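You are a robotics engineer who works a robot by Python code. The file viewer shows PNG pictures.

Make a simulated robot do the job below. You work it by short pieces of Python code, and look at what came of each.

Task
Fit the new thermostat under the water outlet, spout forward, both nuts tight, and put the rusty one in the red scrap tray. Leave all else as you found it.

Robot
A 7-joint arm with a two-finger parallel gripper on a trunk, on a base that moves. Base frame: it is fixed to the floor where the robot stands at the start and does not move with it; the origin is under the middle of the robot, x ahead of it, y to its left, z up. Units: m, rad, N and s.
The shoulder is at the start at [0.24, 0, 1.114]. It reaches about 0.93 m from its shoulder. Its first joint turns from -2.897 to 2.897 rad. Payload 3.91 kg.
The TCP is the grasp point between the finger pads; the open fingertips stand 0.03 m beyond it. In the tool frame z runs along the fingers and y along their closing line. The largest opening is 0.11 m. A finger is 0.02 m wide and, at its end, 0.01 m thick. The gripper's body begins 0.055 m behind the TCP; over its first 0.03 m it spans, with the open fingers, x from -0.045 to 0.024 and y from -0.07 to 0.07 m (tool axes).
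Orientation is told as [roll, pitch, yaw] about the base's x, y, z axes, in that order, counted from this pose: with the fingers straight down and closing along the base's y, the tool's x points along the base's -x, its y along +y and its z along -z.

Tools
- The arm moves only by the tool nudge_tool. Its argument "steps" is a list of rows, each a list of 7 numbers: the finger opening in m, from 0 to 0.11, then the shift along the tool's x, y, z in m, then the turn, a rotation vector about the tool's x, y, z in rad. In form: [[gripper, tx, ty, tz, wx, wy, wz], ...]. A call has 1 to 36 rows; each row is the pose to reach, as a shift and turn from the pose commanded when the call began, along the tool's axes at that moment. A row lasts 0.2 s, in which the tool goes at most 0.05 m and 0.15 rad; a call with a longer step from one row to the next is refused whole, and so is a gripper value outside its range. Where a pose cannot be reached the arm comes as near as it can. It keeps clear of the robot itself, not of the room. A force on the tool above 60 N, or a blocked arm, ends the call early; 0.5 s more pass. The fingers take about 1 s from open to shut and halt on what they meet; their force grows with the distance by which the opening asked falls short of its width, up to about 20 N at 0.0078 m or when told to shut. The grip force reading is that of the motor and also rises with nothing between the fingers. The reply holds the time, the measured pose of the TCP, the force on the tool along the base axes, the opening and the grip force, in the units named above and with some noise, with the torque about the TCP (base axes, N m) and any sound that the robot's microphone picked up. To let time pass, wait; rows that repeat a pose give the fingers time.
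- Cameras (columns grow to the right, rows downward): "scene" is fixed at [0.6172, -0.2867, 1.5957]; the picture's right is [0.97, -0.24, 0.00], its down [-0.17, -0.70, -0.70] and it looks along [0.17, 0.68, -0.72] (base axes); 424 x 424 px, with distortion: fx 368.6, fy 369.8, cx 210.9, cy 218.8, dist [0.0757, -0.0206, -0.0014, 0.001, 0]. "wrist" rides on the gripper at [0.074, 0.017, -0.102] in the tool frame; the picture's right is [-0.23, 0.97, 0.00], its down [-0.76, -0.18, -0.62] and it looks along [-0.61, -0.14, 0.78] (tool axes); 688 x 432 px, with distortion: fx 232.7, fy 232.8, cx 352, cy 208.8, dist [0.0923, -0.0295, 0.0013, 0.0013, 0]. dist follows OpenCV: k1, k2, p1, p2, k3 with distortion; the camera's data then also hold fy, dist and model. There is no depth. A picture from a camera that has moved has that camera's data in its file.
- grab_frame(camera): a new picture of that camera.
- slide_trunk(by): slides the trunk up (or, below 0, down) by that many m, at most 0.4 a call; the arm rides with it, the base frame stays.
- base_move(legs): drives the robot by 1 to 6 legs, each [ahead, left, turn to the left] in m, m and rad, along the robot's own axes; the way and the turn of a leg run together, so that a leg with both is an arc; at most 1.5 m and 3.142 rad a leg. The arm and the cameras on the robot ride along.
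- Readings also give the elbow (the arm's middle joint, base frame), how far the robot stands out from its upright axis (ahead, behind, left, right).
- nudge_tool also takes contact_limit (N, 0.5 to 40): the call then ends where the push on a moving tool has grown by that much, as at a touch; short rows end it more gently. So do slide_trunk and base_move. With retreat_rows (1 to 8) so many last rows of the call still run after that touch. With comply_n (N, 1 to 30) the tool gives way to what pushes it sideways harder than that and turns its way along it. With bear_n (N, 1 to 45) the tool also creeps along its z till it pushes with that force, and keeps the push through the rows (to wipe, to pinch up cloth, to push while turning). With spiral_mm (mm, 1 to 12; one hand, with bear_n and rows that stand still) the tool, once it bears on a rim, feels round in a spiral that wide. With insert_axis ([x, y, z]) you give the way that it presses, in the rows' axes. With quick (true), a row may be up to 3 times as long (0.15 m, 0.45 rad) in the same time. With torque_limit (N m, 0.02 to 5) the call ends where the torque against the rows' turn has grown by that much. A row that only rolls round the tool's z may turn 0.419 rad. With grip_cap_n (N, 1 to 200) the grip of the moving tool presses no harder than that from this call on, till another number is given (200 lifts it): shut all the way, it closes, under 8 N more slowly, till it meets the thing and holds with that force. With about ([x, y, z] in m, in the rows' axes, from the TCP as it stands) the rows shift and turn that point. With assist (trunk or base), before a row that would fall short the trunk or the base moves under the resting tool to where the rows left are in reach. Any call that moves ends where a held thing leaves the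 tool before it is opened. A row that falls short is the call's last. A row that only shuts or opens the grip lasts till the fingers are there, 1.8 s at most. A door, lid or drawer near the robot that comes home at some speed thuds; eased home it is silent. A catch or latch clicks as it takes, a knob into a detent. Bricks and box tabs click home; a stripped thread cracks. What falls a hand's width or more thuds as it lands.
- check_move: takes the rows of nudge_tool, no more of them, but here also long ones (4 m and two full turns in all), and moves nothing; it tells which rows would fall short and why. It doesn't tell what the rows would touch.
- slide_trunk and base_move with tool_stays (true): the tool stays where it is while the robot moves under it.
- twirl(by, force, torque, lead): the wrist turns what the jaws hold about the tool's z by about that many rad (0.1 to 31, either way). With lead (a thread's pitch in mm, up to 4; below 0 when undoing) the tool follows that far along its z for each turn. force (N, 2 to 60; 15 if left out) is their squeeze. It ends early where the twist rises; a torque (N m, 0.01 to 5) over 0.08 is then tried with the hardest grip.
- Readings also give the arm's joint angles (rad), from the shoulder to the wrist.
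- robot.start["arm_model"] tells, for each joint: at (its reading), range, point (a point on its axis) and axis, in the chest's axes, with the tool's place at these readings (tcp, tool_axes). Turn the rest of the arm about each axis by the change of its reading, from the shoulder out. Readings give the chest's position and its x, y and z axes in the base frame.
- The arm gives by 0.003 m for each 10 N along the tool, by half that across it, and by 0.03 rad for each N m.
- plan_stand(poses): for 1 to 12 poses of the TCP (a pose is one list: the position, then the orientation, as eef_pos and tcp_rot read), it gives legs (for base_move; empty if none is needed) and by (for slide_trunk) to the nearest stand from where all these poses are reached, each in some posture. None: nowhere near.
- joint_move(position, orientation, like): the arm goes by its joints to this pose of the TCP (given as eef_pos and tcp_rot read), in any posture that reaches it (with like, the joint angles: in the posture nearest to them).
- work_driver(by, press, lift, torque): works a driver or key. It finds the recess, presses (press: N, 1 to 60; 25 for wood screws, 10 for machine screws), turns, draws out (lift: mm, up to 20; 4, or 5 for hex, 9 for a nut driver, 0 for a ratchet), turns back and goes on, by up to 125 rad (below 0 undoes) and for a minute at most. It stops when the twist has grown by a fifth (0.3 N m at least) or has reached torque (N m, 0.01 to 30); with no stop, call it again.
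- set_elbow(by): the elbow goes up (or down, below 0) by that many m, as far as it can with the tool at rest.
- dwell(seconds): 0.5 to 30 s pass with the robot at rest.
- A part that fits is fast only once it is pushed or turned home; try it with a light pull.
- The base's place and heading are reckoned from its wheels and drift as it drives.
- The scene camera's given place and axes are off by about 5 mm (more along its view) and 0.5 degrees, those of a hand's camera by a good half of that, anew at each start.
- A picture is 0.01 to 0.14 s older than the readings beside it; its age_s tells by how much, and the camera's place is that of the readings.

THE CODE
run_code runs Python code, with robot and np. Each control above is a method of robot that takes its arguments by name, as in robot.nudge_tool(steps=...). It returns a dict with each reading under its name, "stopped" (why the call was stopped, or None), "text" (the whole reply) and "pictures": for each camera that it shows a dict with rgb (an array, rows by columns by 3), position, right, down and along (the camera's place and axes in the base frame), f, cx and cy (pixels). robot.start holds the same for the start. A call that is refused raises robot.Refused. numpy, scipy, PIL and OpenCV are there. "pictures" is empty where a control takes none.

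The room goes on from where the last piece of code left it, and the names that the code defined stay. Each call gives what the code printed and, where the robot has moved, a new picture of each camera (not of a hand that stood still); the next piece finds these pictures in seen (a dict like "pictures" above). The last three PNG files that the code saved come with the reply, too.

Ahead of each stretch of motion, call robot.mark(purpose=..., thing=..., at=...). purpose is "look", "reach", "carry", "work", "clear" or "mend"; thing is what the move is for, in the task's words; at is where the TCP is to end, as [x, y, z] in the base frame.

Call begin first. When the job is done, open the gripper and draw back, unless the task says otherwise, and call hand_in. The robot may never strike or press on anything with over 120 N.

Request:
begin()

```text
The code runs in /workdir/runs/start0.
time_s: 0.0
eef_pos: [0.4374, 0.3671, 1.1221]
tcp_rot: [0.0, 0.0, 0.0]
contact_force: [-0.7, 1.1, 0.8]
torque: [0.03, -0.01, -0.02]
width: 0.1101
grip_force: 0.1
joint angles: [-2.012, 1.665, 1.056, 1.93, -1.862, -2.011, -0.007]
elbow: [0.115, 0.3359, 1.1649]
trunk travel left (down, up): [-0.629, 0.054]
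robot x, y, heading: [0.0012, 0.0022, 0.001]
stands out: [0.482, 0.34, 0.437, 0.34]
chest position: [0.1398, -0.001, 1.1141]
chest axes: [[1.0, 0.0, 0.0], [0.0, 1.0, 0.0], [0.0, 0.0, 1.0]]
at 0 s; pictures: scene, wrist
```

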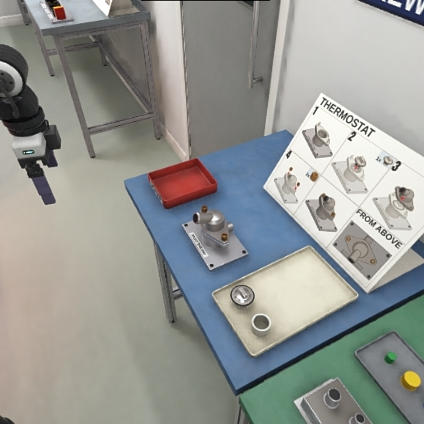

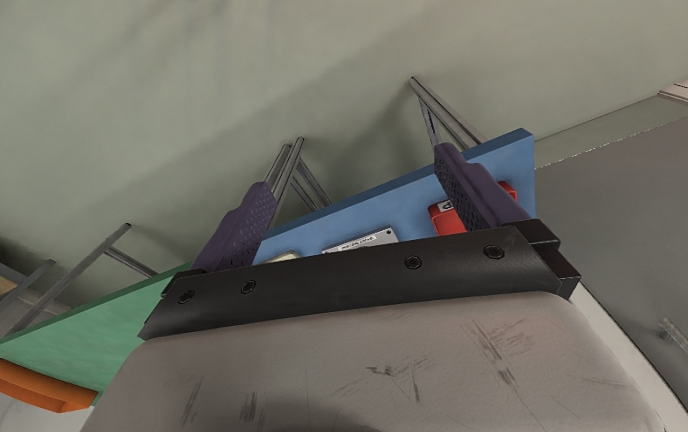

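```python
import cv2
from PIL import Image
print(robot.start.keys())
print(robot.start['text'])
print(robot.start['arm_model'])
for k,v in robot.start['pictures'].items():
    print(k,{a:b for a,b in v.items() if a!='rgb'})
ims=[robot.grab_frame(camera='scene')['pictures']['scene']['rgb'].astype(float) for i in range(8)]
S=np.mean(ims,0).astype(np.uint8)
def crop(im,x0,y0,x1,y1,s,name):
    c=cv2.resize(im[y0:y1,x0:x1],None,fx=s,fy=s,interpolation=cv2.INTER_CUBIC)
    Image.fromarray(c).save(name)
crop(S,255,85,424,300,5,'board.png')
crop(S,140,150,290,350,5,'work.png')
crop(S,0,0,424,424,2.4,'all.png')
```

```text
dict_keys(['stopped', 'text', 'time_s', 'eef_pos', 'tcp_rot', 'contact_force', 'torque', 'width', 'grip_force', 'joint angles', 'elbow', 'trunk travel left (down, up)', 'robot x, y, heading', 'stands out', 'chest position', 'chest axes', 'pictures', 'arm_model'])
time_s: 0.0
eef_pos: [0.4374, 0.3671, 1.1221]
tcp_rot: [0.0, 0.0, 0.0]
contact_force: [-0.7, 1.1, 0.8]
torque: [0.03, -0.01, -0.02]
width: 0.1101
grip_force: 0.1
joint angles: [-2.012, 1.665, 1.056, 1.93, -1.862, -2.011, -0.007]
elbow: [0.115, 0.3359, 1.1649]
trunk travel left (down, up): [-0.629, 0.054]
robot x, y, heading: [0.0012, 0.0022, 0.001]
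stands out: [0.482, 0.34, 0.437, 0.34]
chest position: [0.1398, -0.001, 1.1141]
chest axes: [[1.0, 0.0, 0.0], [0.0, 1.0, 0.0], [0.0, 0.0, 1.0]]
{'at': [-2.01306, 1.66487, 1.05645, 1.92999, -1.86227, -2.0101, -0.00716], 'range': [[-2.86234, 2.86234], [-1.15192, 2.16421], [-2.56563, 2.56563], [0.03491, 2.56563], [-2.86234, 2.86234], [-2.00713, 2.00713], [-3.00197, 3.00197]], 'point': [[0.1, 0.0, 0.1], [0.1, 0.0, 0.0], [0.054, 0.0972, 0.0102], [-0.0249, 0.3356, 0.0511], [0.0753, 0.3687, 0.1093], [0.2968, 0.367, 0.2135], [0.2968, 0.367, 0.1435]], 'axis': [[0.0, 0.0, -1.0], [0.9038, 0.4279, 0.0], [-0.426, 0.8998, 0.094], [0.4096, 0.2845, -0.8668], [0.9049, -0.0066, 0.4255], [-0.0073, -1.0, 0.0], [0.0003, 0.0, -1.0]], 'slides': [False, False, False, False, False, False, False], 'tcp': [0.2969, 0.367, 0.0085], 'tool_axes': [[-1.0, 0.0001, -0.0003], [0.0001, 1.0, 0.0], [0.0003, 0.0, -1.0]]}
scene {'position': array([ 0.6172, -0.2867,  1.5957]), 'right': array([ 0.9698, -0.2437,  0.    ]), 'down': array([-0.1748, -0.6958, -0.6966]), 'along': array([ 0.1698,  0.6756, -0.7174]), 'f': 368.6, 'cx': 210.9, 'cy': 218.8, 'fy': 369.8, 'dist': array([ 0.0757, -0.0206, -0.0014,  0.001 ,  0.    ]), 'model': 'radial', 'age_s': 0.045}
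wrist {'position': array([0.3627, 0.3832, 1.2259]), 'right': array([ 2.270e-01,  9.739e-01, -4.000e-04]), 'down': array([ 0.7622, -0.1773,  0.6226]), 'along': array([ 0.6063, -0.1416, -0.7825]), 'f': 232.7, 'cx': 352.0, 'cy': 208.8, 'fy': 232.8, 'dist': array([ 0.0923, -0.0295,  0.0013,  0.0013,  0.    ]), 'model': 'radial', 'age_s': 0.048}
at 0 s; pictures: board.png, work.png, all.png
```

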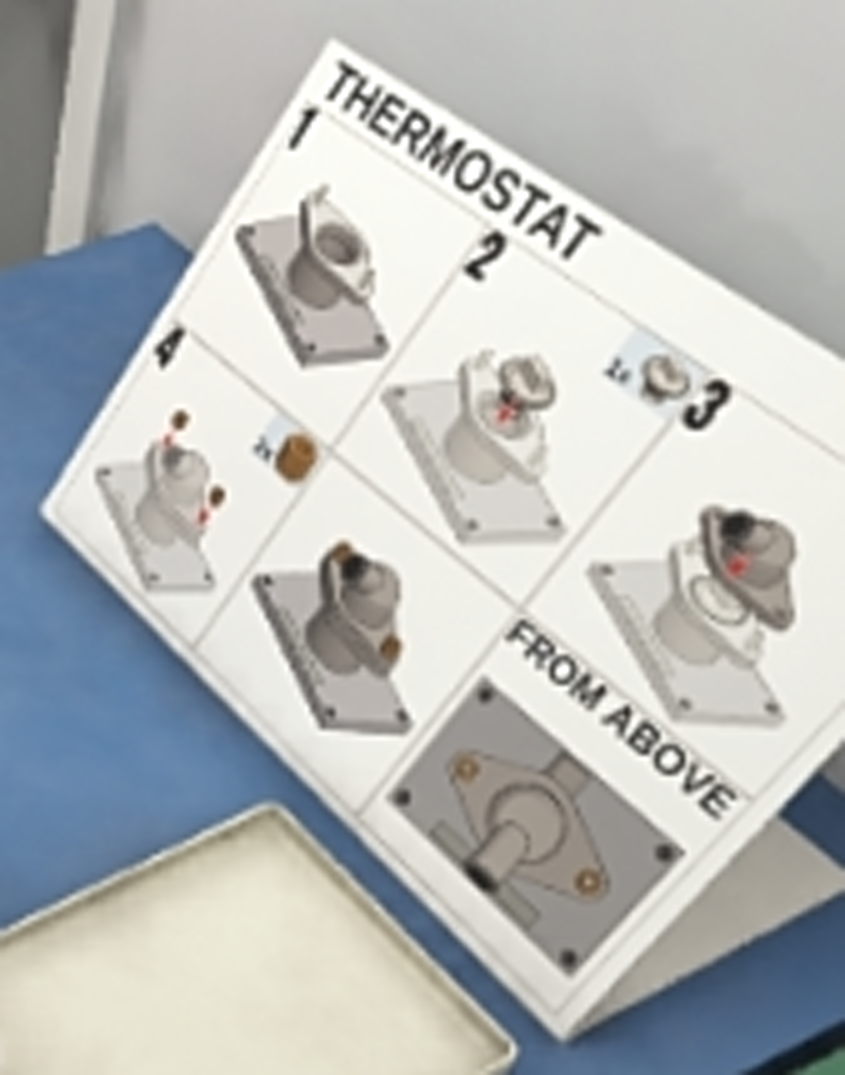

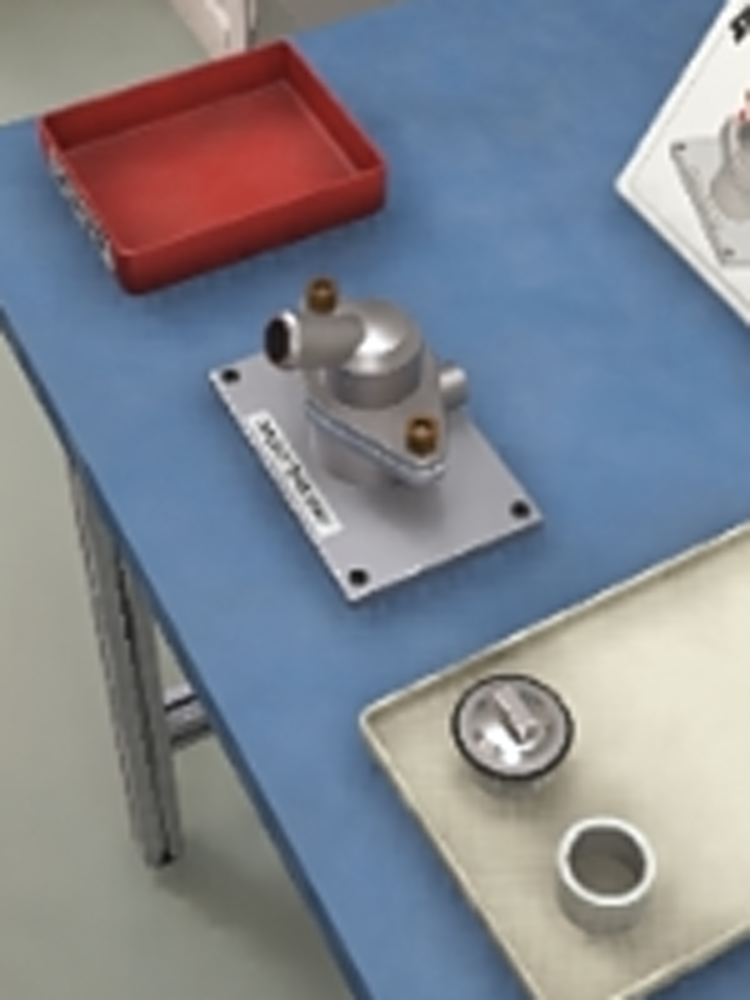

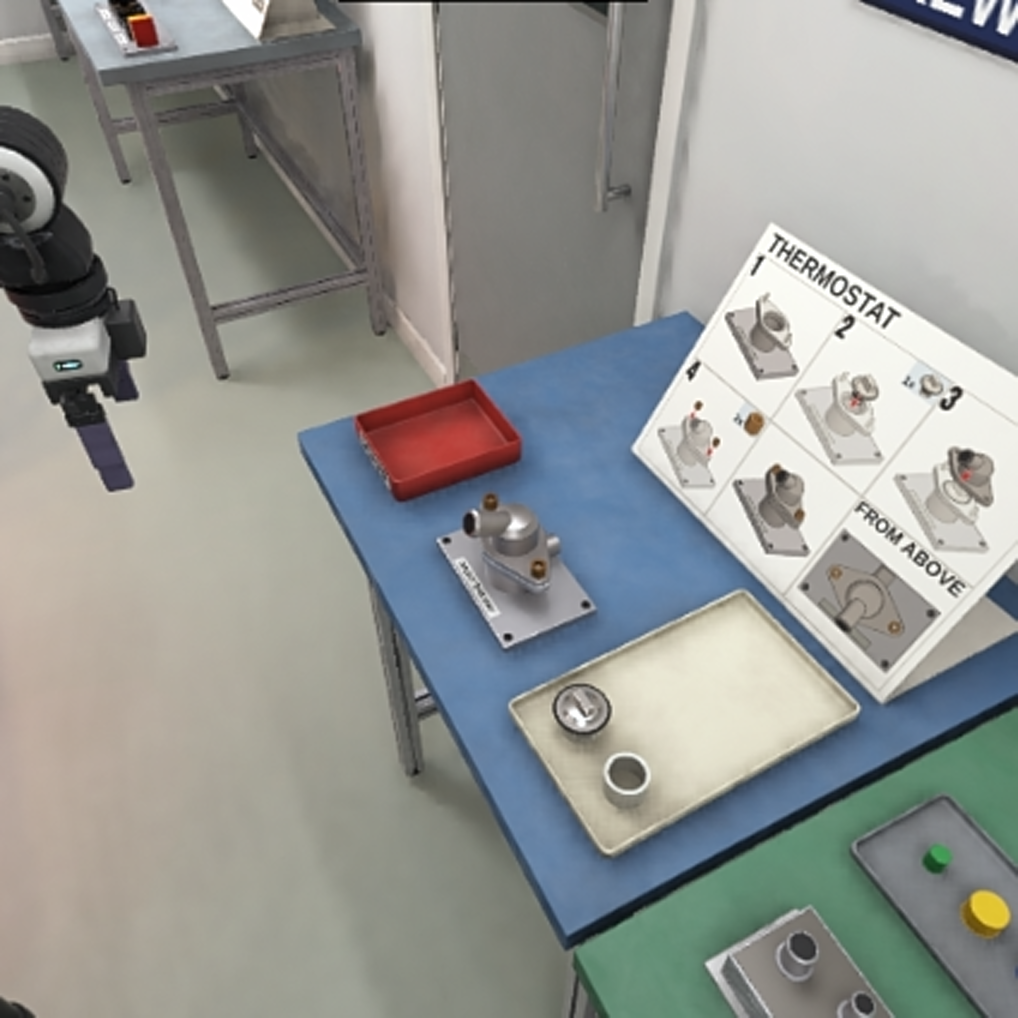

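```python
from scipy.spatial.transform import Rotation as Rot
def Kmat(p): return np.array([[p['f'],0,p['cx']],[0,p['fy'],p['cy']],[0,0,1.]])
def Rc(p): return np.array([p['right'],p['down'],p['along']]).T
def ray(p,uv):
    n=cv2.undistortPointsIter(np.array([[uv]],float),Kmat(p),np.array(p['dist'],float),None,None,(3,50,1e-9))[0,0]
    d=Rc(p)@np.array([n[0],n[1],1.]); return np.array(p['position']),d/np.linalg.norm(d)
def onz(p,uv,z):
    o,d=ray(p,uv); return o+d*(z-o[2])/d[2]
def proj(p,X):
    X=np.atleast_2d(np.array(X,float)); c=(X-p['position'])@Rc(p)
    return cv2.projectPoints(c,np.zeros(3),np.zeros(3),Kmat(p),np.array(p['dist'],float))[0][:,0]
def tri(obs):
    A=np.zeros((3,3));b=np.zeros(3)
    for p,uv in obs:
        o,d=ray(p,uv);M=np.eye(3)-np.outer(d,d);A+=M;b+=M@o
    X=np.linalg.solve(A,b)
    return X,[np.round(proj(p,X)[0]-uv,1) for p,uv in obs]
def grab(cam,n=6):
    ps=[robot.grab_frame(camera=cam)['pictures'][cam] for i in range(n)]
    p=dict(ps[-1]); p['rgb']=np.mean([q['rgb'].astype(float) for q in ps],0).round().astype(np.uint8)
    for k in ['position','right','down','along']: p[k]=np.mean([q[k] for q in ps],0)
    return p
def zoom(p,x0,y0,x1,y1,s,name,pts=None,step=10,gamma=1):
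    im=p['rgb'] if isinstance(p,dict) else p
    if gamma!=1: im=(255*(im/255.)**gamma).astype(np.uint8)
    c=cv2.resize(im[y0:y1,x0:x1],None,fx=s,fy=s,interpolation=cv2.INTER_CUBIC).copy()
    for x in range((x0//step+1)*step,x1,step):
        X=int((x-x0+.5)*s); cv2.line(c,(X,0),(X,8),(255,255,0),1); cv2.putText(c,str(x),(X-12,20),0,0.38,(255,255,0),1)
    for y in range((y0//step+1)*step,y1,step):
        Y=int((y-y0+.5)*s); cv2.line(c,(0,Y),(8,Y),(255,255,0),1); cv2.putText(c,str(y),(10,Y+4),0,0.38,(255,255,0),1)
    if pts is not None:
        for u,v in pts: cv2.circle(c,(int((u-x0+.5)*s),int((v-y0+.5)*s)),1,(0,255,0),-1)
    Image.fromarray(c).save(name)
np.set_printoptions(precision=4,suppress=True)
S0=grab('scene',10);W0=grab('wrist')
zoom(W0,300,110,560,270,4,'a.png',step=20)
zoom(S0,170,190,260,280,11,'b.png')
zoom(S0,115,150,225,220,9,'c.png')
```

```text
at 0 s; pictures: a.png, b.png, c.png
```

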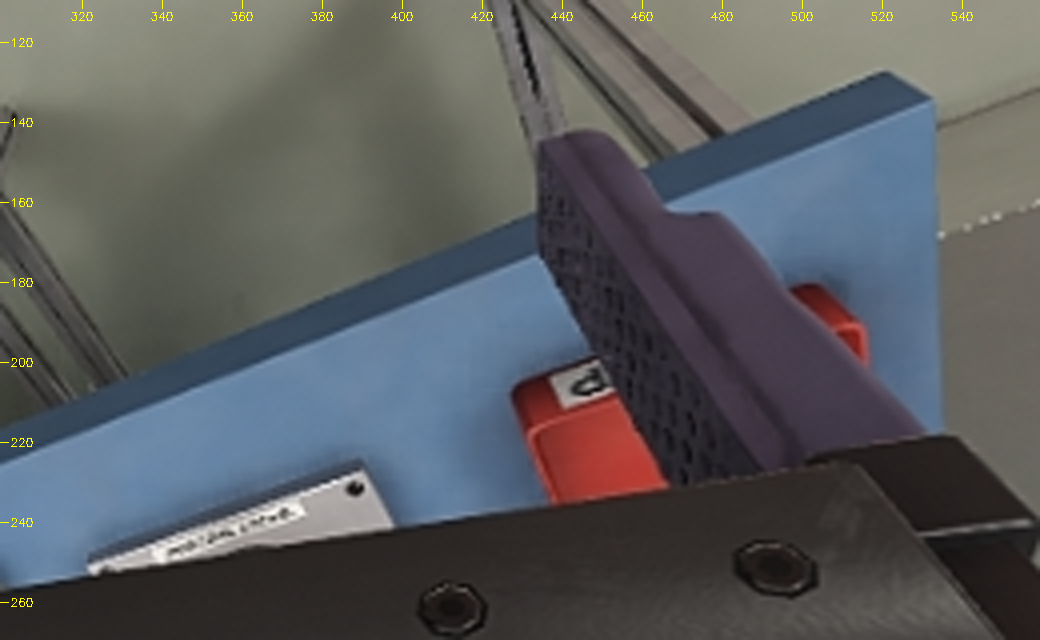

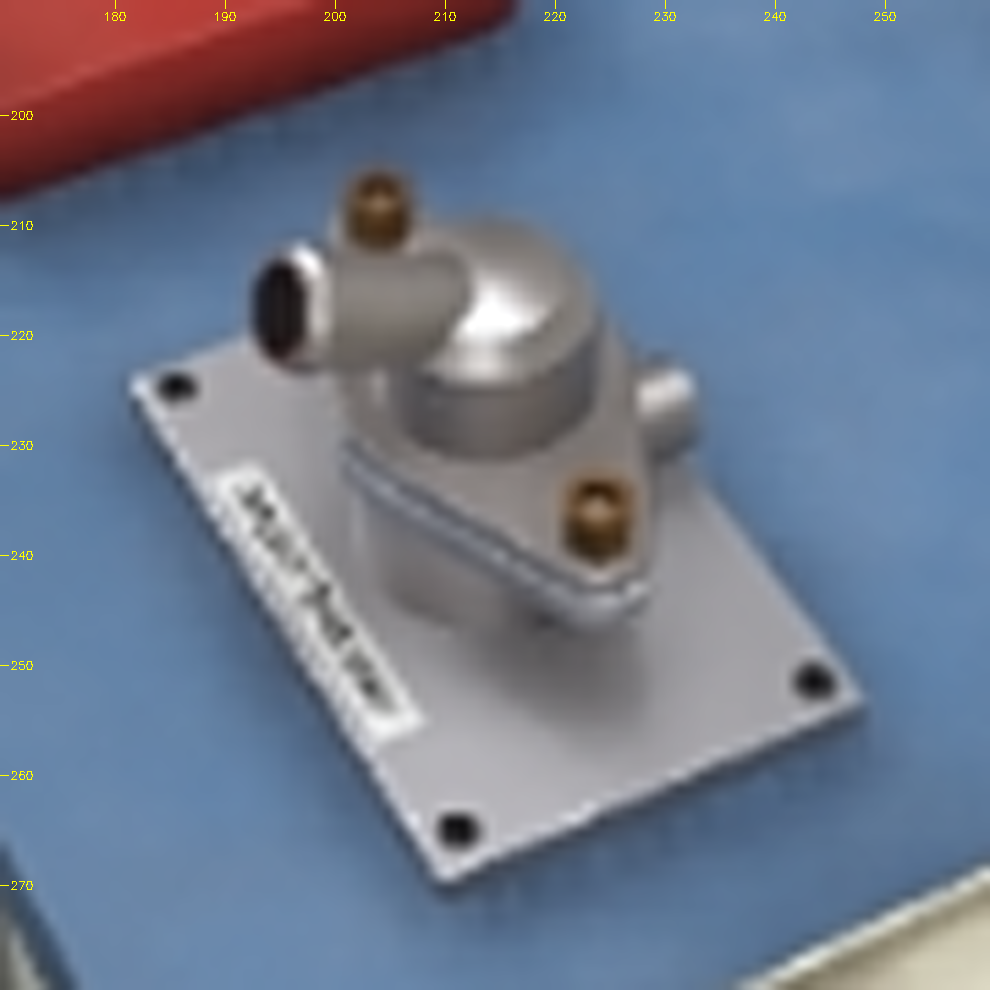

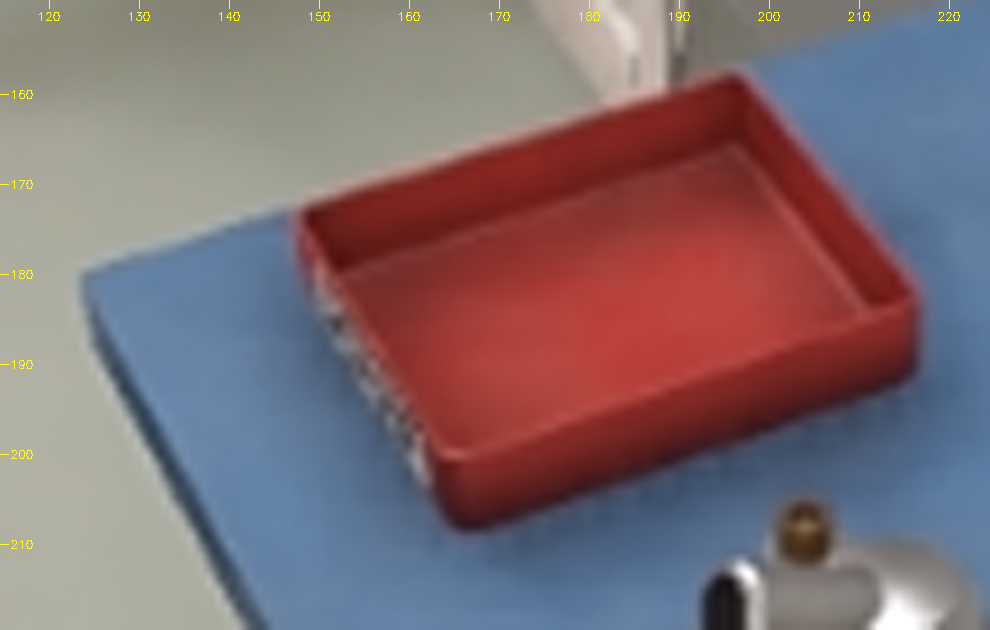

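```python
print(tri([(S0,(123.5,180)),(W0,(533,134.3))]))
print(tri([(S0,(185.5,224.6)),(W0,(388.3,231.7))]))
print(tri([(S0,(181.3,224.3)),(W0,(390.3,227.3))]))
print(tri([(S0,(210,269.6)),(W0,(321.3,250.5))]))
print(tri([(S0,(164,200.3)),(W0,(431.5,217))]))
```

```text
(array([0.5687, 0.6243, 0.8622]), [array([-0.5,  1.3]), array([2.4, 1.7])])
(array([0.7135, 0.3815, 0.877 ]), [array([-0.6,  1.3]), array([1.3, 1.4])])
(array([0.7032, 0.3871, 0.8755]), [array([-0.6,  1.2]), array([1.2, 1.3])])
(array([0.7417, 0.2261, 0.873 ]), [array([-0.9,  1.4]), array([1.1, 1.3])])
(array([0.6711, 0.4636, 0.9001]), [array([-0.6,  1.4]), array([1.7, 1.7])])
at 0 s; pictures: none, as the robot has not moved
```

```python
zt=0.866
for n,uv,z in [('screwFL',(185.5,224.6),.876),('screwFR',(211.2,265),.876),('screwBR',(243.6,251.5),.876),
 ('nutL',(204,208),.95),('nutR',(224,236),.95),('nutL',(204,208),.94),('nutR',(224,236),.94),('dome',(214.5,217),.96),
 ('new',(242.3,295),.9),('cup',(261,322),.895),('cupbot',(260.5,328),.868),
 ('tray1',(212,293),.88),('tray2',(310,245),.88),('tray3',(358,295),.88),('tray4',(253,356),.88),
 ('red1',(147,173),.9),('red2',(197,157),.9),('red3',(217,182),.9),('red4',(164,200),.9),
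 ('board1',(263,187),zt),('board2',(368,293),zt),('tabcorner',(235,391),zt),('tabfar',(286,130),zt)]:
    print(n,onz(S0,uv,z))
zoom(S0,220,275,290,345,14,'a.png')
```

```text
screwFL [0.7163 0.3867 0.876 ]
screwFR [0.7503 0.2399 0.876 ]
screwBR [0.8392 0.2608 0.876 ]
nutL [0.7624 0.3622 0.95  ]
nutR [0.7861 0.2598 0.95  ]
nutL [0.7647 0.3722 0.94  ]
nutR [0.7887 0.2682 0.94  ]
dome [0.7776 0.3157 0.96  ]
new [0.792  0.1272 0.9   ]
cup [0.8112 0.0593 0.895 ]
cupbot [0.813  0.0598 0.868 ]
tray1 [0.7322 0.1606 0.88  ]
tray2 [1.0062 0.2375 0.88  ]
tray3 [1.0468 0.0784 0.88  ]
tray4 [0.7753 0.0017 0.88  ]
red1 [0.6434 0.5986 0.9   ]
red2 [0.8051 0.6397 0.9   ]
red3 [0.8353 0.5084 0.9   ]
red4 [0.6737 0.47   0.9   ]
board1 [0.9739 0.491  0.866 ]
board2 [1.0796 0.0851 0.866 ]
tabcorner [ 0.724  -0.0474  0.866 ]
tabfar [1.156 0.761 0.866]
at 0 s; pictures: a.png
```

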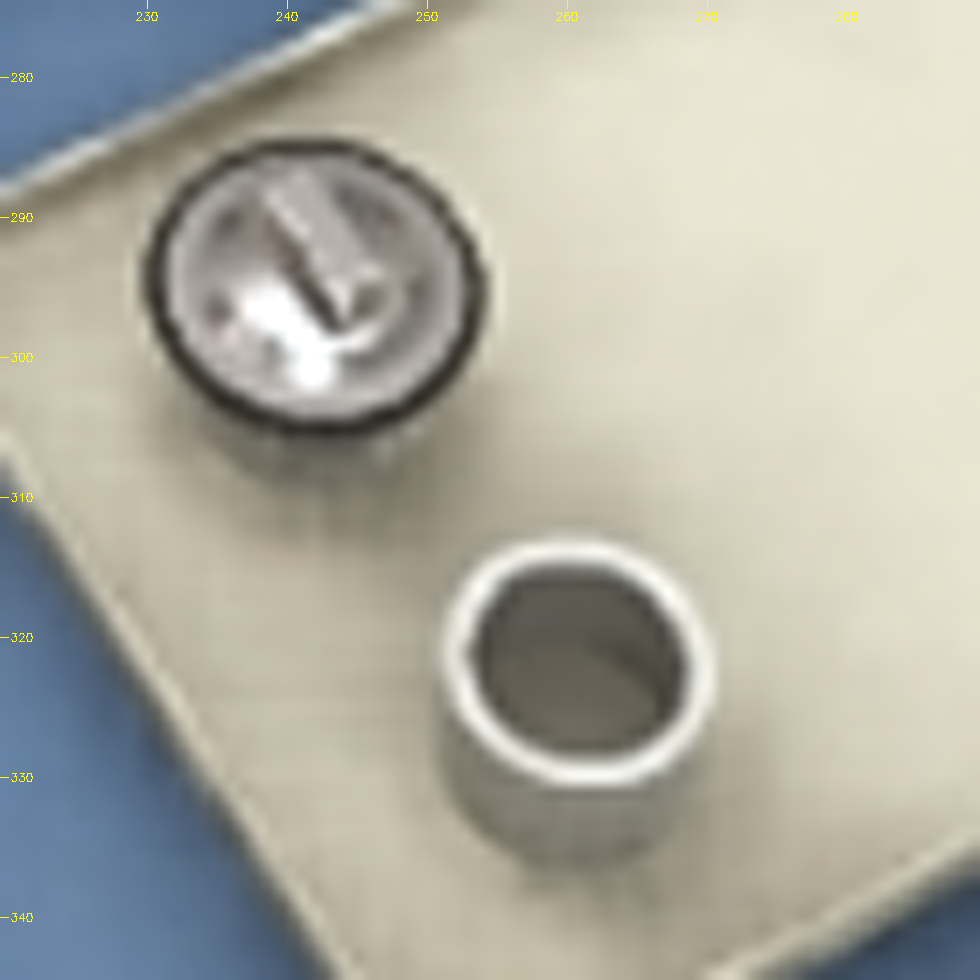

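```python
R0=np.diag([-1.,1,-1])
def RR(rpy): return Rot.from_euler('xyz',rpy).as_matrix()@R0
def Ry(y): return RR([0,0,y])
r=robot.grab_frame(camera='wrist'); print(r['text'], r.keys())
Y0=0.227
poses=[[.787,.263,.97,0,0,Y0],[.763,.366,.97,0,0,Y0],[.74,.55,.92,0,0,Y0],[.792,.127,.93,0,0,Y0+1.57],[.93,.13,.92,0,0,Y0],[.787,.263,1.08,0,0,Y0]]
print(robot.plan_stand(poses=poses)['text'])
P0=np.array(robot.start['eef_pos']);
def rel(P,R,p,Rn,g): return [float(g)]+list(map(float,R.T@(np.array(p)-P)))+list(map(float,Rot.from_matrix(R.T@Rn).as_rotvec()))
print(robot.check_move(steps=[rel(P0,R0,q[:3],RR(q[3:]),.04) for q in poses])['text'])
print([robot.grab_frame(camera='wrist')['pictures']['wrist']['position'] for i in range(5)])
```

```text
taken dict_keys(['stopped', 'text', 'taken', 'pictures'])
legs: [[0.15, 0.075, 0.0]]
by: 0.0
would fall short: row 3 (row 3: the arm is stretched; short by 0.033 m and 0.0 rad; another posture of the arm reaches the last pose; with assist the robot looks for a place from which the rows are in reach)
[array([0.3627, 0.3832, 1.2259]), array([0.3627, 0.3832, 1.2259]), array([0.3627, 0.3832, 1.2259]), array([0.3627, 0.3832, 1.2259]), array([0.3627, 0.3832, 1.2259])]
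at 0 s; pictures: scene, wrist
```

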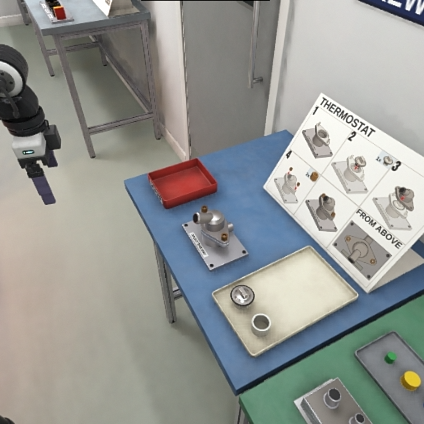

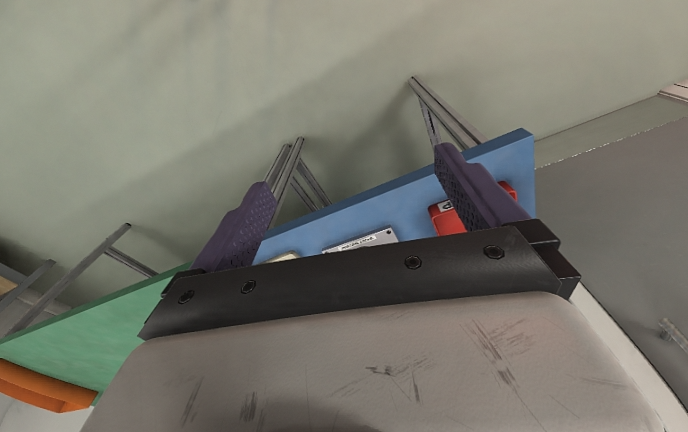

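```python
robot.mark(purpose='reach',thing='right nut of the water outlet',at=[0.587,0.442,1.122])
r=robot.base_move(legs=[[0.15,0.075,0.0]]); print(r['text'])
W1=grab('wrist'); S1=grab('scene')
zoom(W1,150,90,450,270,3.4,'a.png',step=20)
```

```text
time_s: 1.9
eef_pos: [0.5878, 0.4416, 1.1226]
tcp_rot: [0.0, 0.0, 0.0]
contact_force: [0.0, -0.1, -0.3]
torque: [0.03, -0.05, 0.01]
width: 0.1101
grip_force: 0.0
joint angles: [-2.012, 1.665, 1.056, 1.93, -1.862, -2.011, -0.007]
elbow: [0.2664, 0.4105, 1.1644]
trunk travel left (down, up): [-0.629, 0.054]
robot x, y, heading: [0.1471, 0.0767, 0.002]
stands out: [0.481, 0.34, 0.437, 0.34]
chest position: [0.2911, 0.0749, 1.1139]
chest axes: [[1.0, 0.0007, 0.0004], [-0.0007, 1.0, 0.0002], [-0.0004, -0.0002, 1.0]]
at 2 s; pictures: scene, wrist, a.png
```

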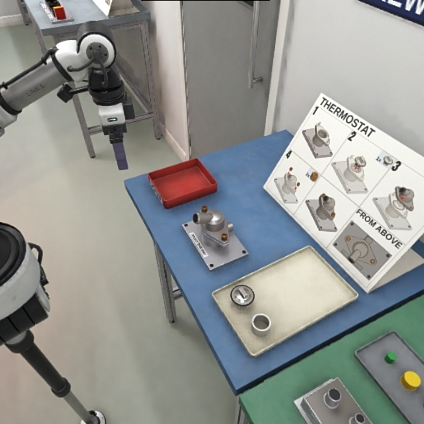

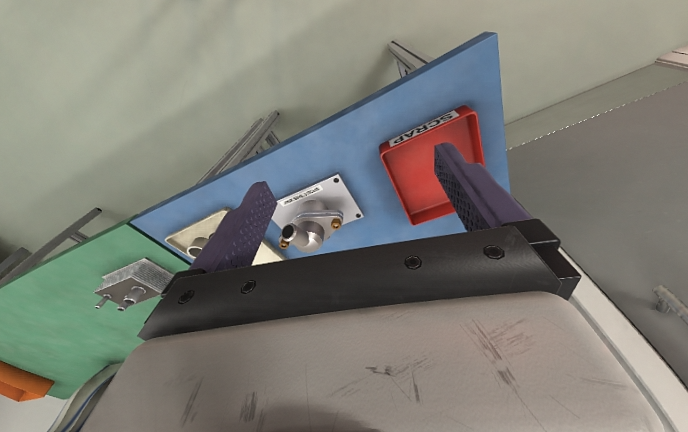

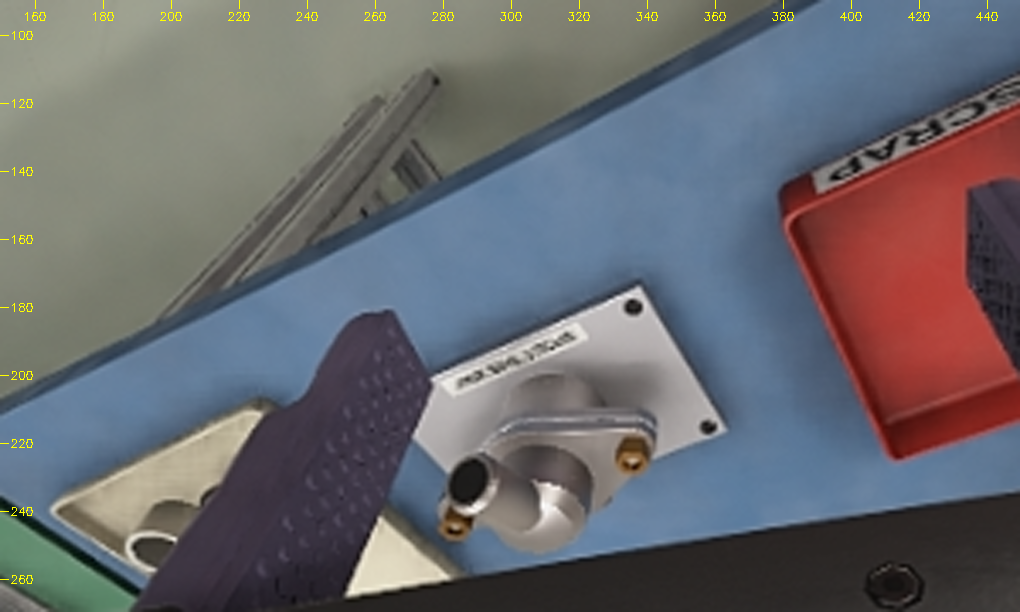

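```python
zoom(W1,265,165,370,260,10,'a.png')
print('nutL',tri([(S0,(204,207.8)),(W1,(335.6,225.3))]))
print('nutR',tri([(S0,(224,235.7)),(W1,(283,245))]))
print('spout',tri([(S0,(195,217.7)),(W1,(287.4,231))]))
print('FL',tri([(S0,(185.5,224.6)),(W1,(335.8,180))]))
print('FL',tri([(W0,(388.3,231.7)),(W1,(335.8,180))]))
```

```text
nutL (array([0.7644, 0.3727, 0.9397]), [array([-0.1,  0.2]), array([0.2, 0.3])])
nutR (array([0.7885, 0.2689, 0.9398]), [array([-0.1,  0.2]), array([0.1, 0.2])])
spout (array([0.7283, 0.3104, 0.9747]), [array([-0.1,  0.1]), array([0.2, 0.3])])
FL (array([0.7151, 0.3835, 0.8788]), [array([-0.2,  0.2]), array([0.2, 0.4])])
FL (array([0.7243, 0.3794, 0.8615]), [array([ 0.1, -0. ]), array([-0.1,  0. ])])
at 2 s; pictures: a.png
```

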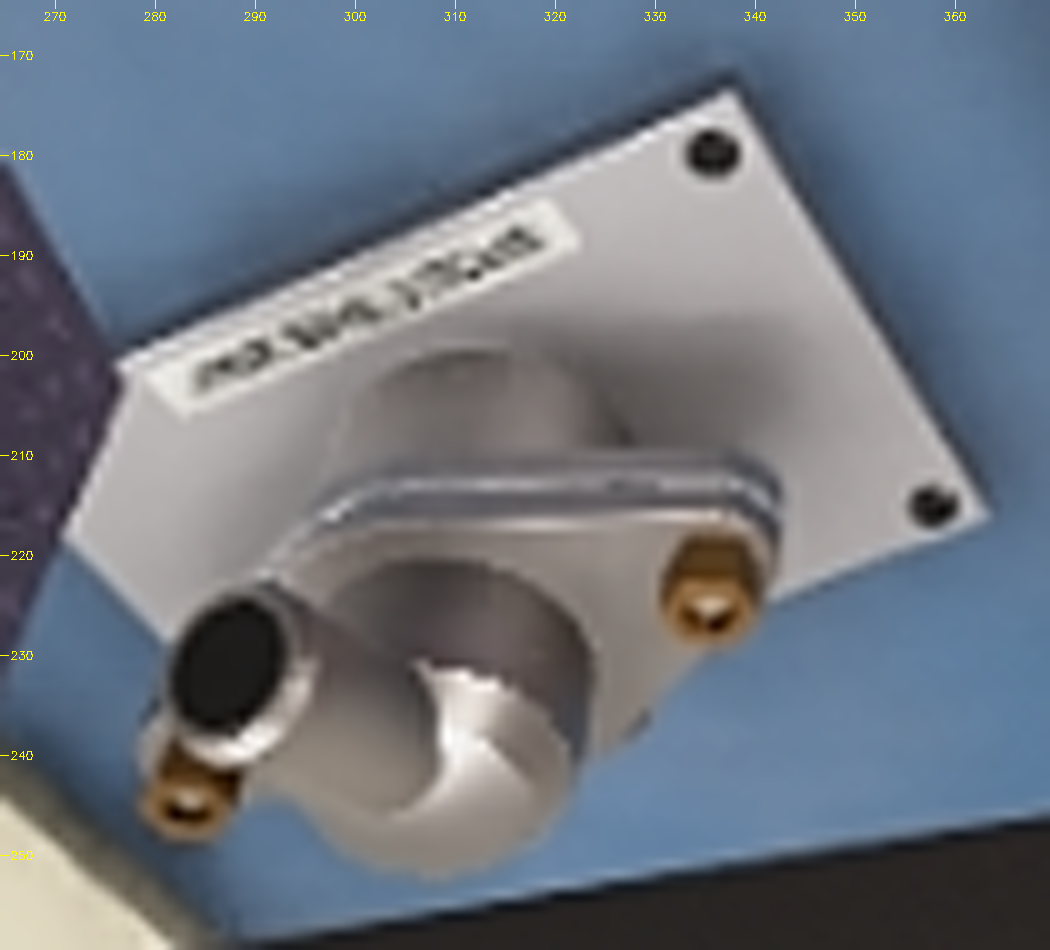

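```python
class St: pass
C=St(); C.P=np.array(r['eef_pos']); C.R=RR(r['tcp_rot']); C.g=0.11; C.last=r
def show(r):
    print({k:r[k] for k in r if k not in('text','pictures','chest axes','stands out','robot x, y, heading','trunk travel left (down, up)')})
def sync(r):
    C.P=np.array(r['eef_pos']);C.R=RR(r['tcp_rot'])
def mkpath(wps,yaw=None,g=None,v=0.035,w=0.12,blend=0.03,R=None,gspan=(0,1),rspan=(0,1)):
    pts=[C.P]+[np.array(p,float) for p in wps]
    dense=[pts[0]]
    for i in range(1,len(pts)-1):
        a,b,c=pts[i-1],pts[i],pts[i+1]
        la,lc=np.linalg.norm(a-b),np.linalg.norm(c-b)
        p0=b+(a-b)/la*min(blend,la*(.9 if i==1 else .5));p1=b+(c-b)/lc*min(blend,lc*(.9 if i==len(pts)-2 else .5))
        for t in np.linspace(0,1,20): dense.append((1-t)**2*p0+2*t*(1-t)*b+t*t*p1)
    dense.append(pts[-1]);dense=np.array(dense)
    s=np.r_[0,np.cumsum(np.linalg.norm(np.diff(dense,axis=0),axis=1)+1e-9)]
    Rn=R if R is not None else (C.R if yaw is None else Ry(yaw))
    rv=Rot.from_matrix(C.R.T@Rn).as_rotvec(); g1=C.g if g is None else g
    for n in range(1,37):
        t=np.arange(n+1)/n; u=t-0.8*np.sin(2*np.pi*t)/(2*np.pi)
        Pp=np.array([np.interp(u*s[-1],s,dense[:,k]) for k in range(3)]).T
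        ur=np.clip((t-rspan[0])/(rspan[1]-rspan[0]),0,1); ur=ur-0.4*np.sin(2*np.pi*ur)/(2*np.pi)
        if np.linalg.norm(np.diff(Pp,axis=0),axis=1).max()<=v and np.diff(ur).max()*np.linalg.norm(rv)<=w: break
    rows=[[float(g1 if u[i]>gspan[0] else C.g)]+list(map(float,C.R.T@(Pp[i]-C.P)))+list(map(float,rv*ur[i])) for i in range(1,n+1)]
    return rows,pts[-1],Rn,g1
def go(wps,yaw=None,g=None,v=0.035,w=0.12,blend=0.03,R=None,gspan=(0,1),rspan=(0,1),**kw):
    rows,P,Rn,g1=mkpath(wps,yaw,g,v,w,blend,R,gspan,rspan)
    t=robot.check_move(steps=rows)['text']
    if 'would fall short' in t: raise Exception(t)
    r=robot.nudge_tool(steps=rows,**kw); C.P,C.R,C.g,C.last=P,Rn,g1,r
    if r['stopped']: C.P=np.array(r['eef_pos'])
    show(r); return r
robot.mark(purpose='reach',thing='left nut of the water outlet',at=[0.764,0.372,1.025])
r2=go([[0.70,0.395,1.06]],yaw=Y0,g=0.034); W2=grab('wrist'); S2=grab('scene')
zoom(W2,240,110,400,250,6,'a.png')
```

```text
{'stopped': None, 'time_s': 3.6, 'eef_pos': [0.6993, 0.3961, 1.0599], 'tcp_rot': [-0.002, -0.001, 0.228], 'contact_force': [-0.4, 0.6, -0.3], 'torque': [-0.01, 0.05, 0.0], 'width': 0.0335, 'grip_force': 0.0, 'joint angles': [-1.812, 1.834, 1.354, 1.922, -1.897, -1.676, -0.386], 'elbow': [0.3433, 0.4181, 1.2148], "joints allow a turn about the tool's z of": [3.316, -0.873], 'chest position': [0.2908, 0.0765, 1.1145]}
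at 4 s; pictures: scene, wrist, a.png
```

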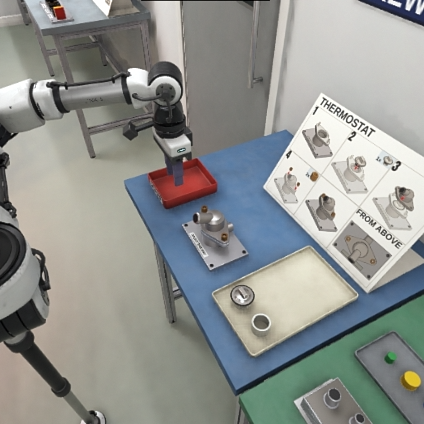

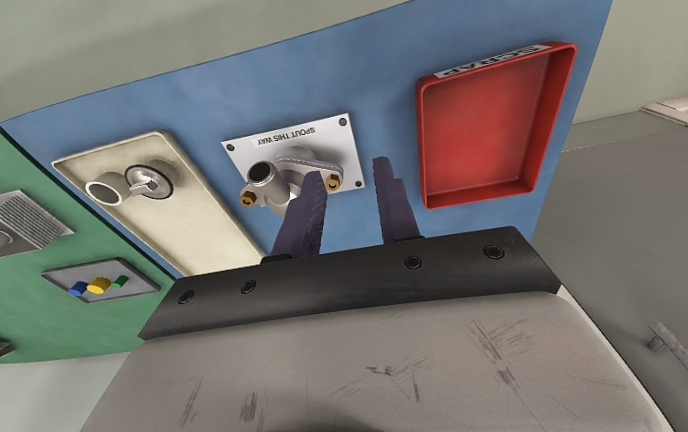

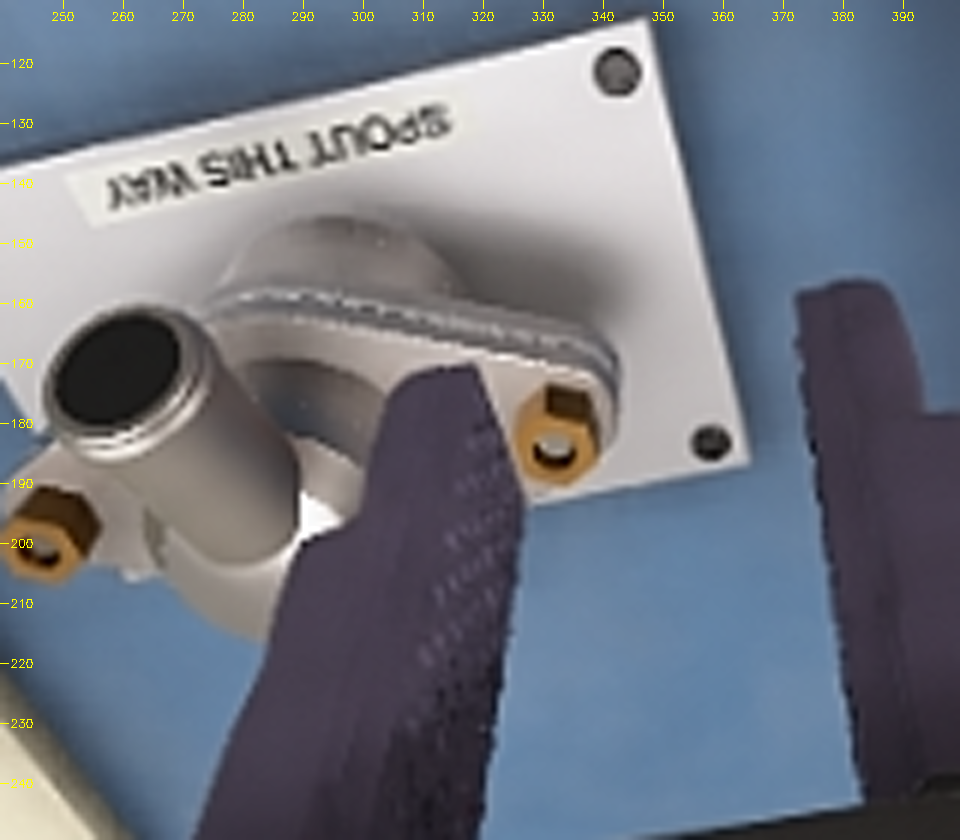

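```python
print(r2['text'])
def toolpts(r,pts): return np.array(r['eef_pos'])+np.array(pts)@RR(r['tcp_rot']).T
w=0.0335/2
fp=[[sx*.01,sy*(w+t),.03] for sx in(1,-1) for sy in (1,-1) for t in (0,.01)]
zoom(W2,295,145,405,215,9,'a.png',pts=proj(W2,toolpts(r2,fp)),gamma=.7)
zoom(W2,75,150,185,215,9,'b.png')
zoom(W2,215,130,305,220,11,'c.png')
print(tri([(W1,(335.5,225.3)),(W2,(331.8,184.8))]))
print(tri([(W1,(283,245.3)),(W2,(246.5,201.5))]))
print(tri([(W1,(335.8,180)),(W2,(342.3,121.5))]))
print(tri([(W1,(357.8,215.2)),(W2,(358,183.3))]))
for W,rr in[(W0,robot.start),(W2,r2)]:
    print(RR(rr['tcp_rot']).T@(W['position']-rr['eef_pos']), (RR(rr['tcp_rot']).T@Rc(W)).T)
```

```text
time_s: 3.6
eef_pos: [0.6993, 0.3961, 1.0599]
tcp_rot: [-0.002, -0.001, 0.228]
contact_force: [-0.4, 0.6, -0.3]
torque: [-0.01, 0.05, 0.0]
width: 0.0335
grip_force: 0.0
joint angles: [-1.812, 1.834, 1.354, 1.922, -1.897, -1.676, -0.386]
elbow: [0.3433, 0.4181, 1.2148]
joints allow a turn about the tool's z of: [3.316, -0.873]
trunk travel left (down, up): [-0.629, 0.054]
robot x, y, heading: [0.1474, 0.0769, 0.002]
stands out: [0.597, 0.34, 0.413, 0.34]
chest position: [0.2908, 0.0765, 1.1145]
chest axes: [[1.0, 0.0007, 0.0], [-0.0007, 1.0, 0.0], [0.0, 0.0, 1.0]]
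(array([0.7727, 0.3706, 0.9308]), [array([0.7, 0.4]), array([-0.8, -0.8])])
(array([0.8014, 0.2616, 0.927 ]), [array([ 0.9, -0. ]), array([-1.4, -0.3])])
(array([0.7206, 0.3821, 0.8691]), [array([0.6, 0.2]), array([-0.7, -0.6])])
(array([0.8079, 0.4032, 0.8719]), [array([0.4, 0.3]), array([-0.5, -0.6])])
[ 0.0747  0.0161 -0.1038] [[-0.227   0.9739  0.0004]
 [-0.7622 -0.1773 -0.6226]
 [-0.6063 -0.1416  0.7825]]
[ 0.073   0.0171 -0.1037] [[-0.2252  0.9743  0.0032]
 [-0.7628 -0.1743 -0.6227]
 [-0.6061 -0.1426  0.7825]]
at 4 s; pictures: a.png, b.png, c.png
```

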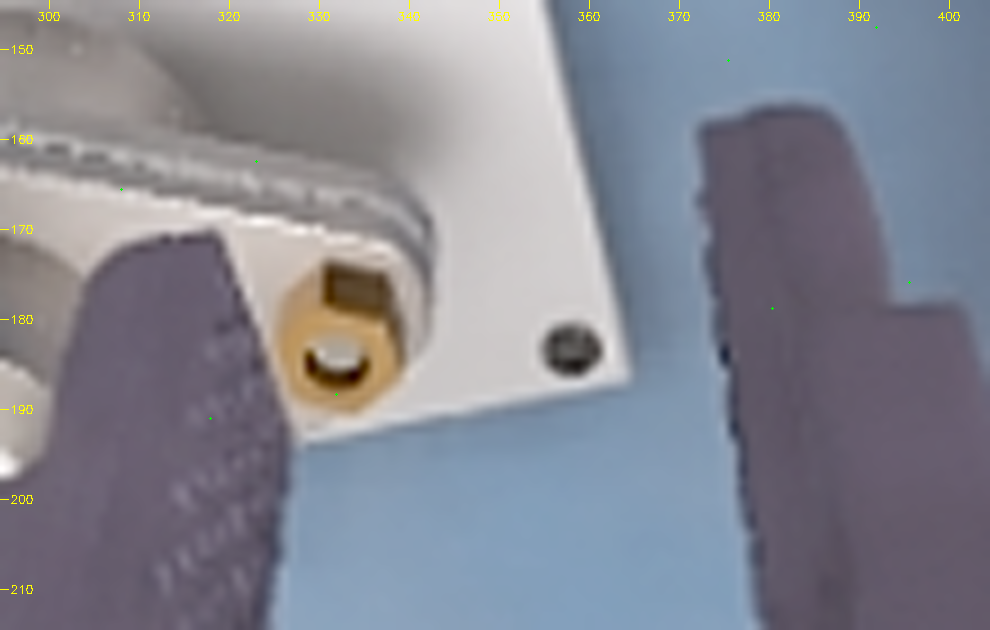

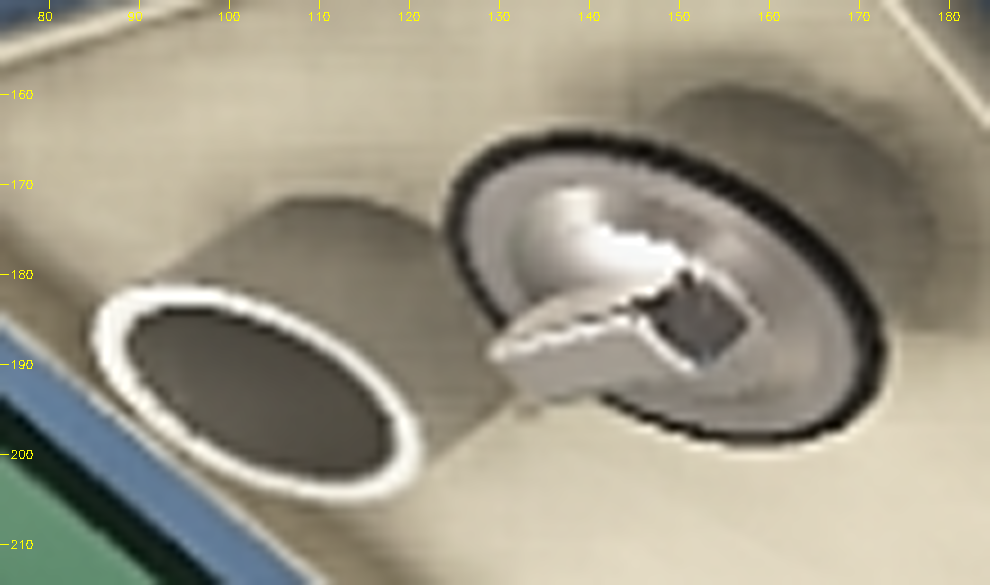

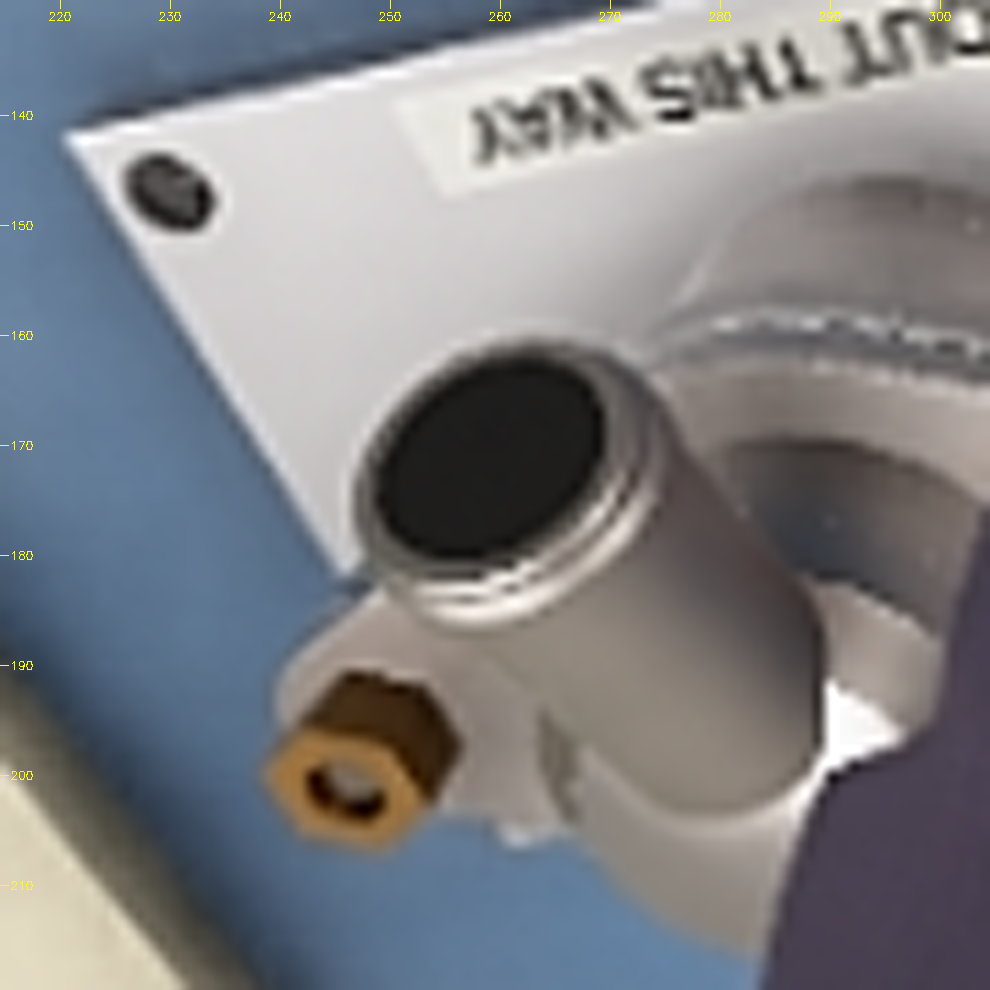

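```python
zoom(W0,235,170,290,225,16,'a.png',gamma=.6,step=5)
zoom(W0,420,135,475,190,16,'b.png',gamma=.6,step=5)
zoom(W2,298,160,348,210,18,'c.png',gamma=.7,step=5)
print(W1['position'],Rc(W1).T,W2['position'],Rc(W2).T)
```

```text
[0.5124 0.4589 1.2266] [[ 0.2262  0.9741  0.0006]
 [ 0.761  -0.1771  0.624 ]
 [ 0.6079 -0.1407 -0.7814]] [0.6242 0.3964 1.1635] [[-0.0008  1.     -0.0049]
 [ 0.7816  0.0037  0.6238]
 [ 0.6238 -0.0033 -0.7816]]
at 4 s; pictures: a.png, b.png, c.png
```

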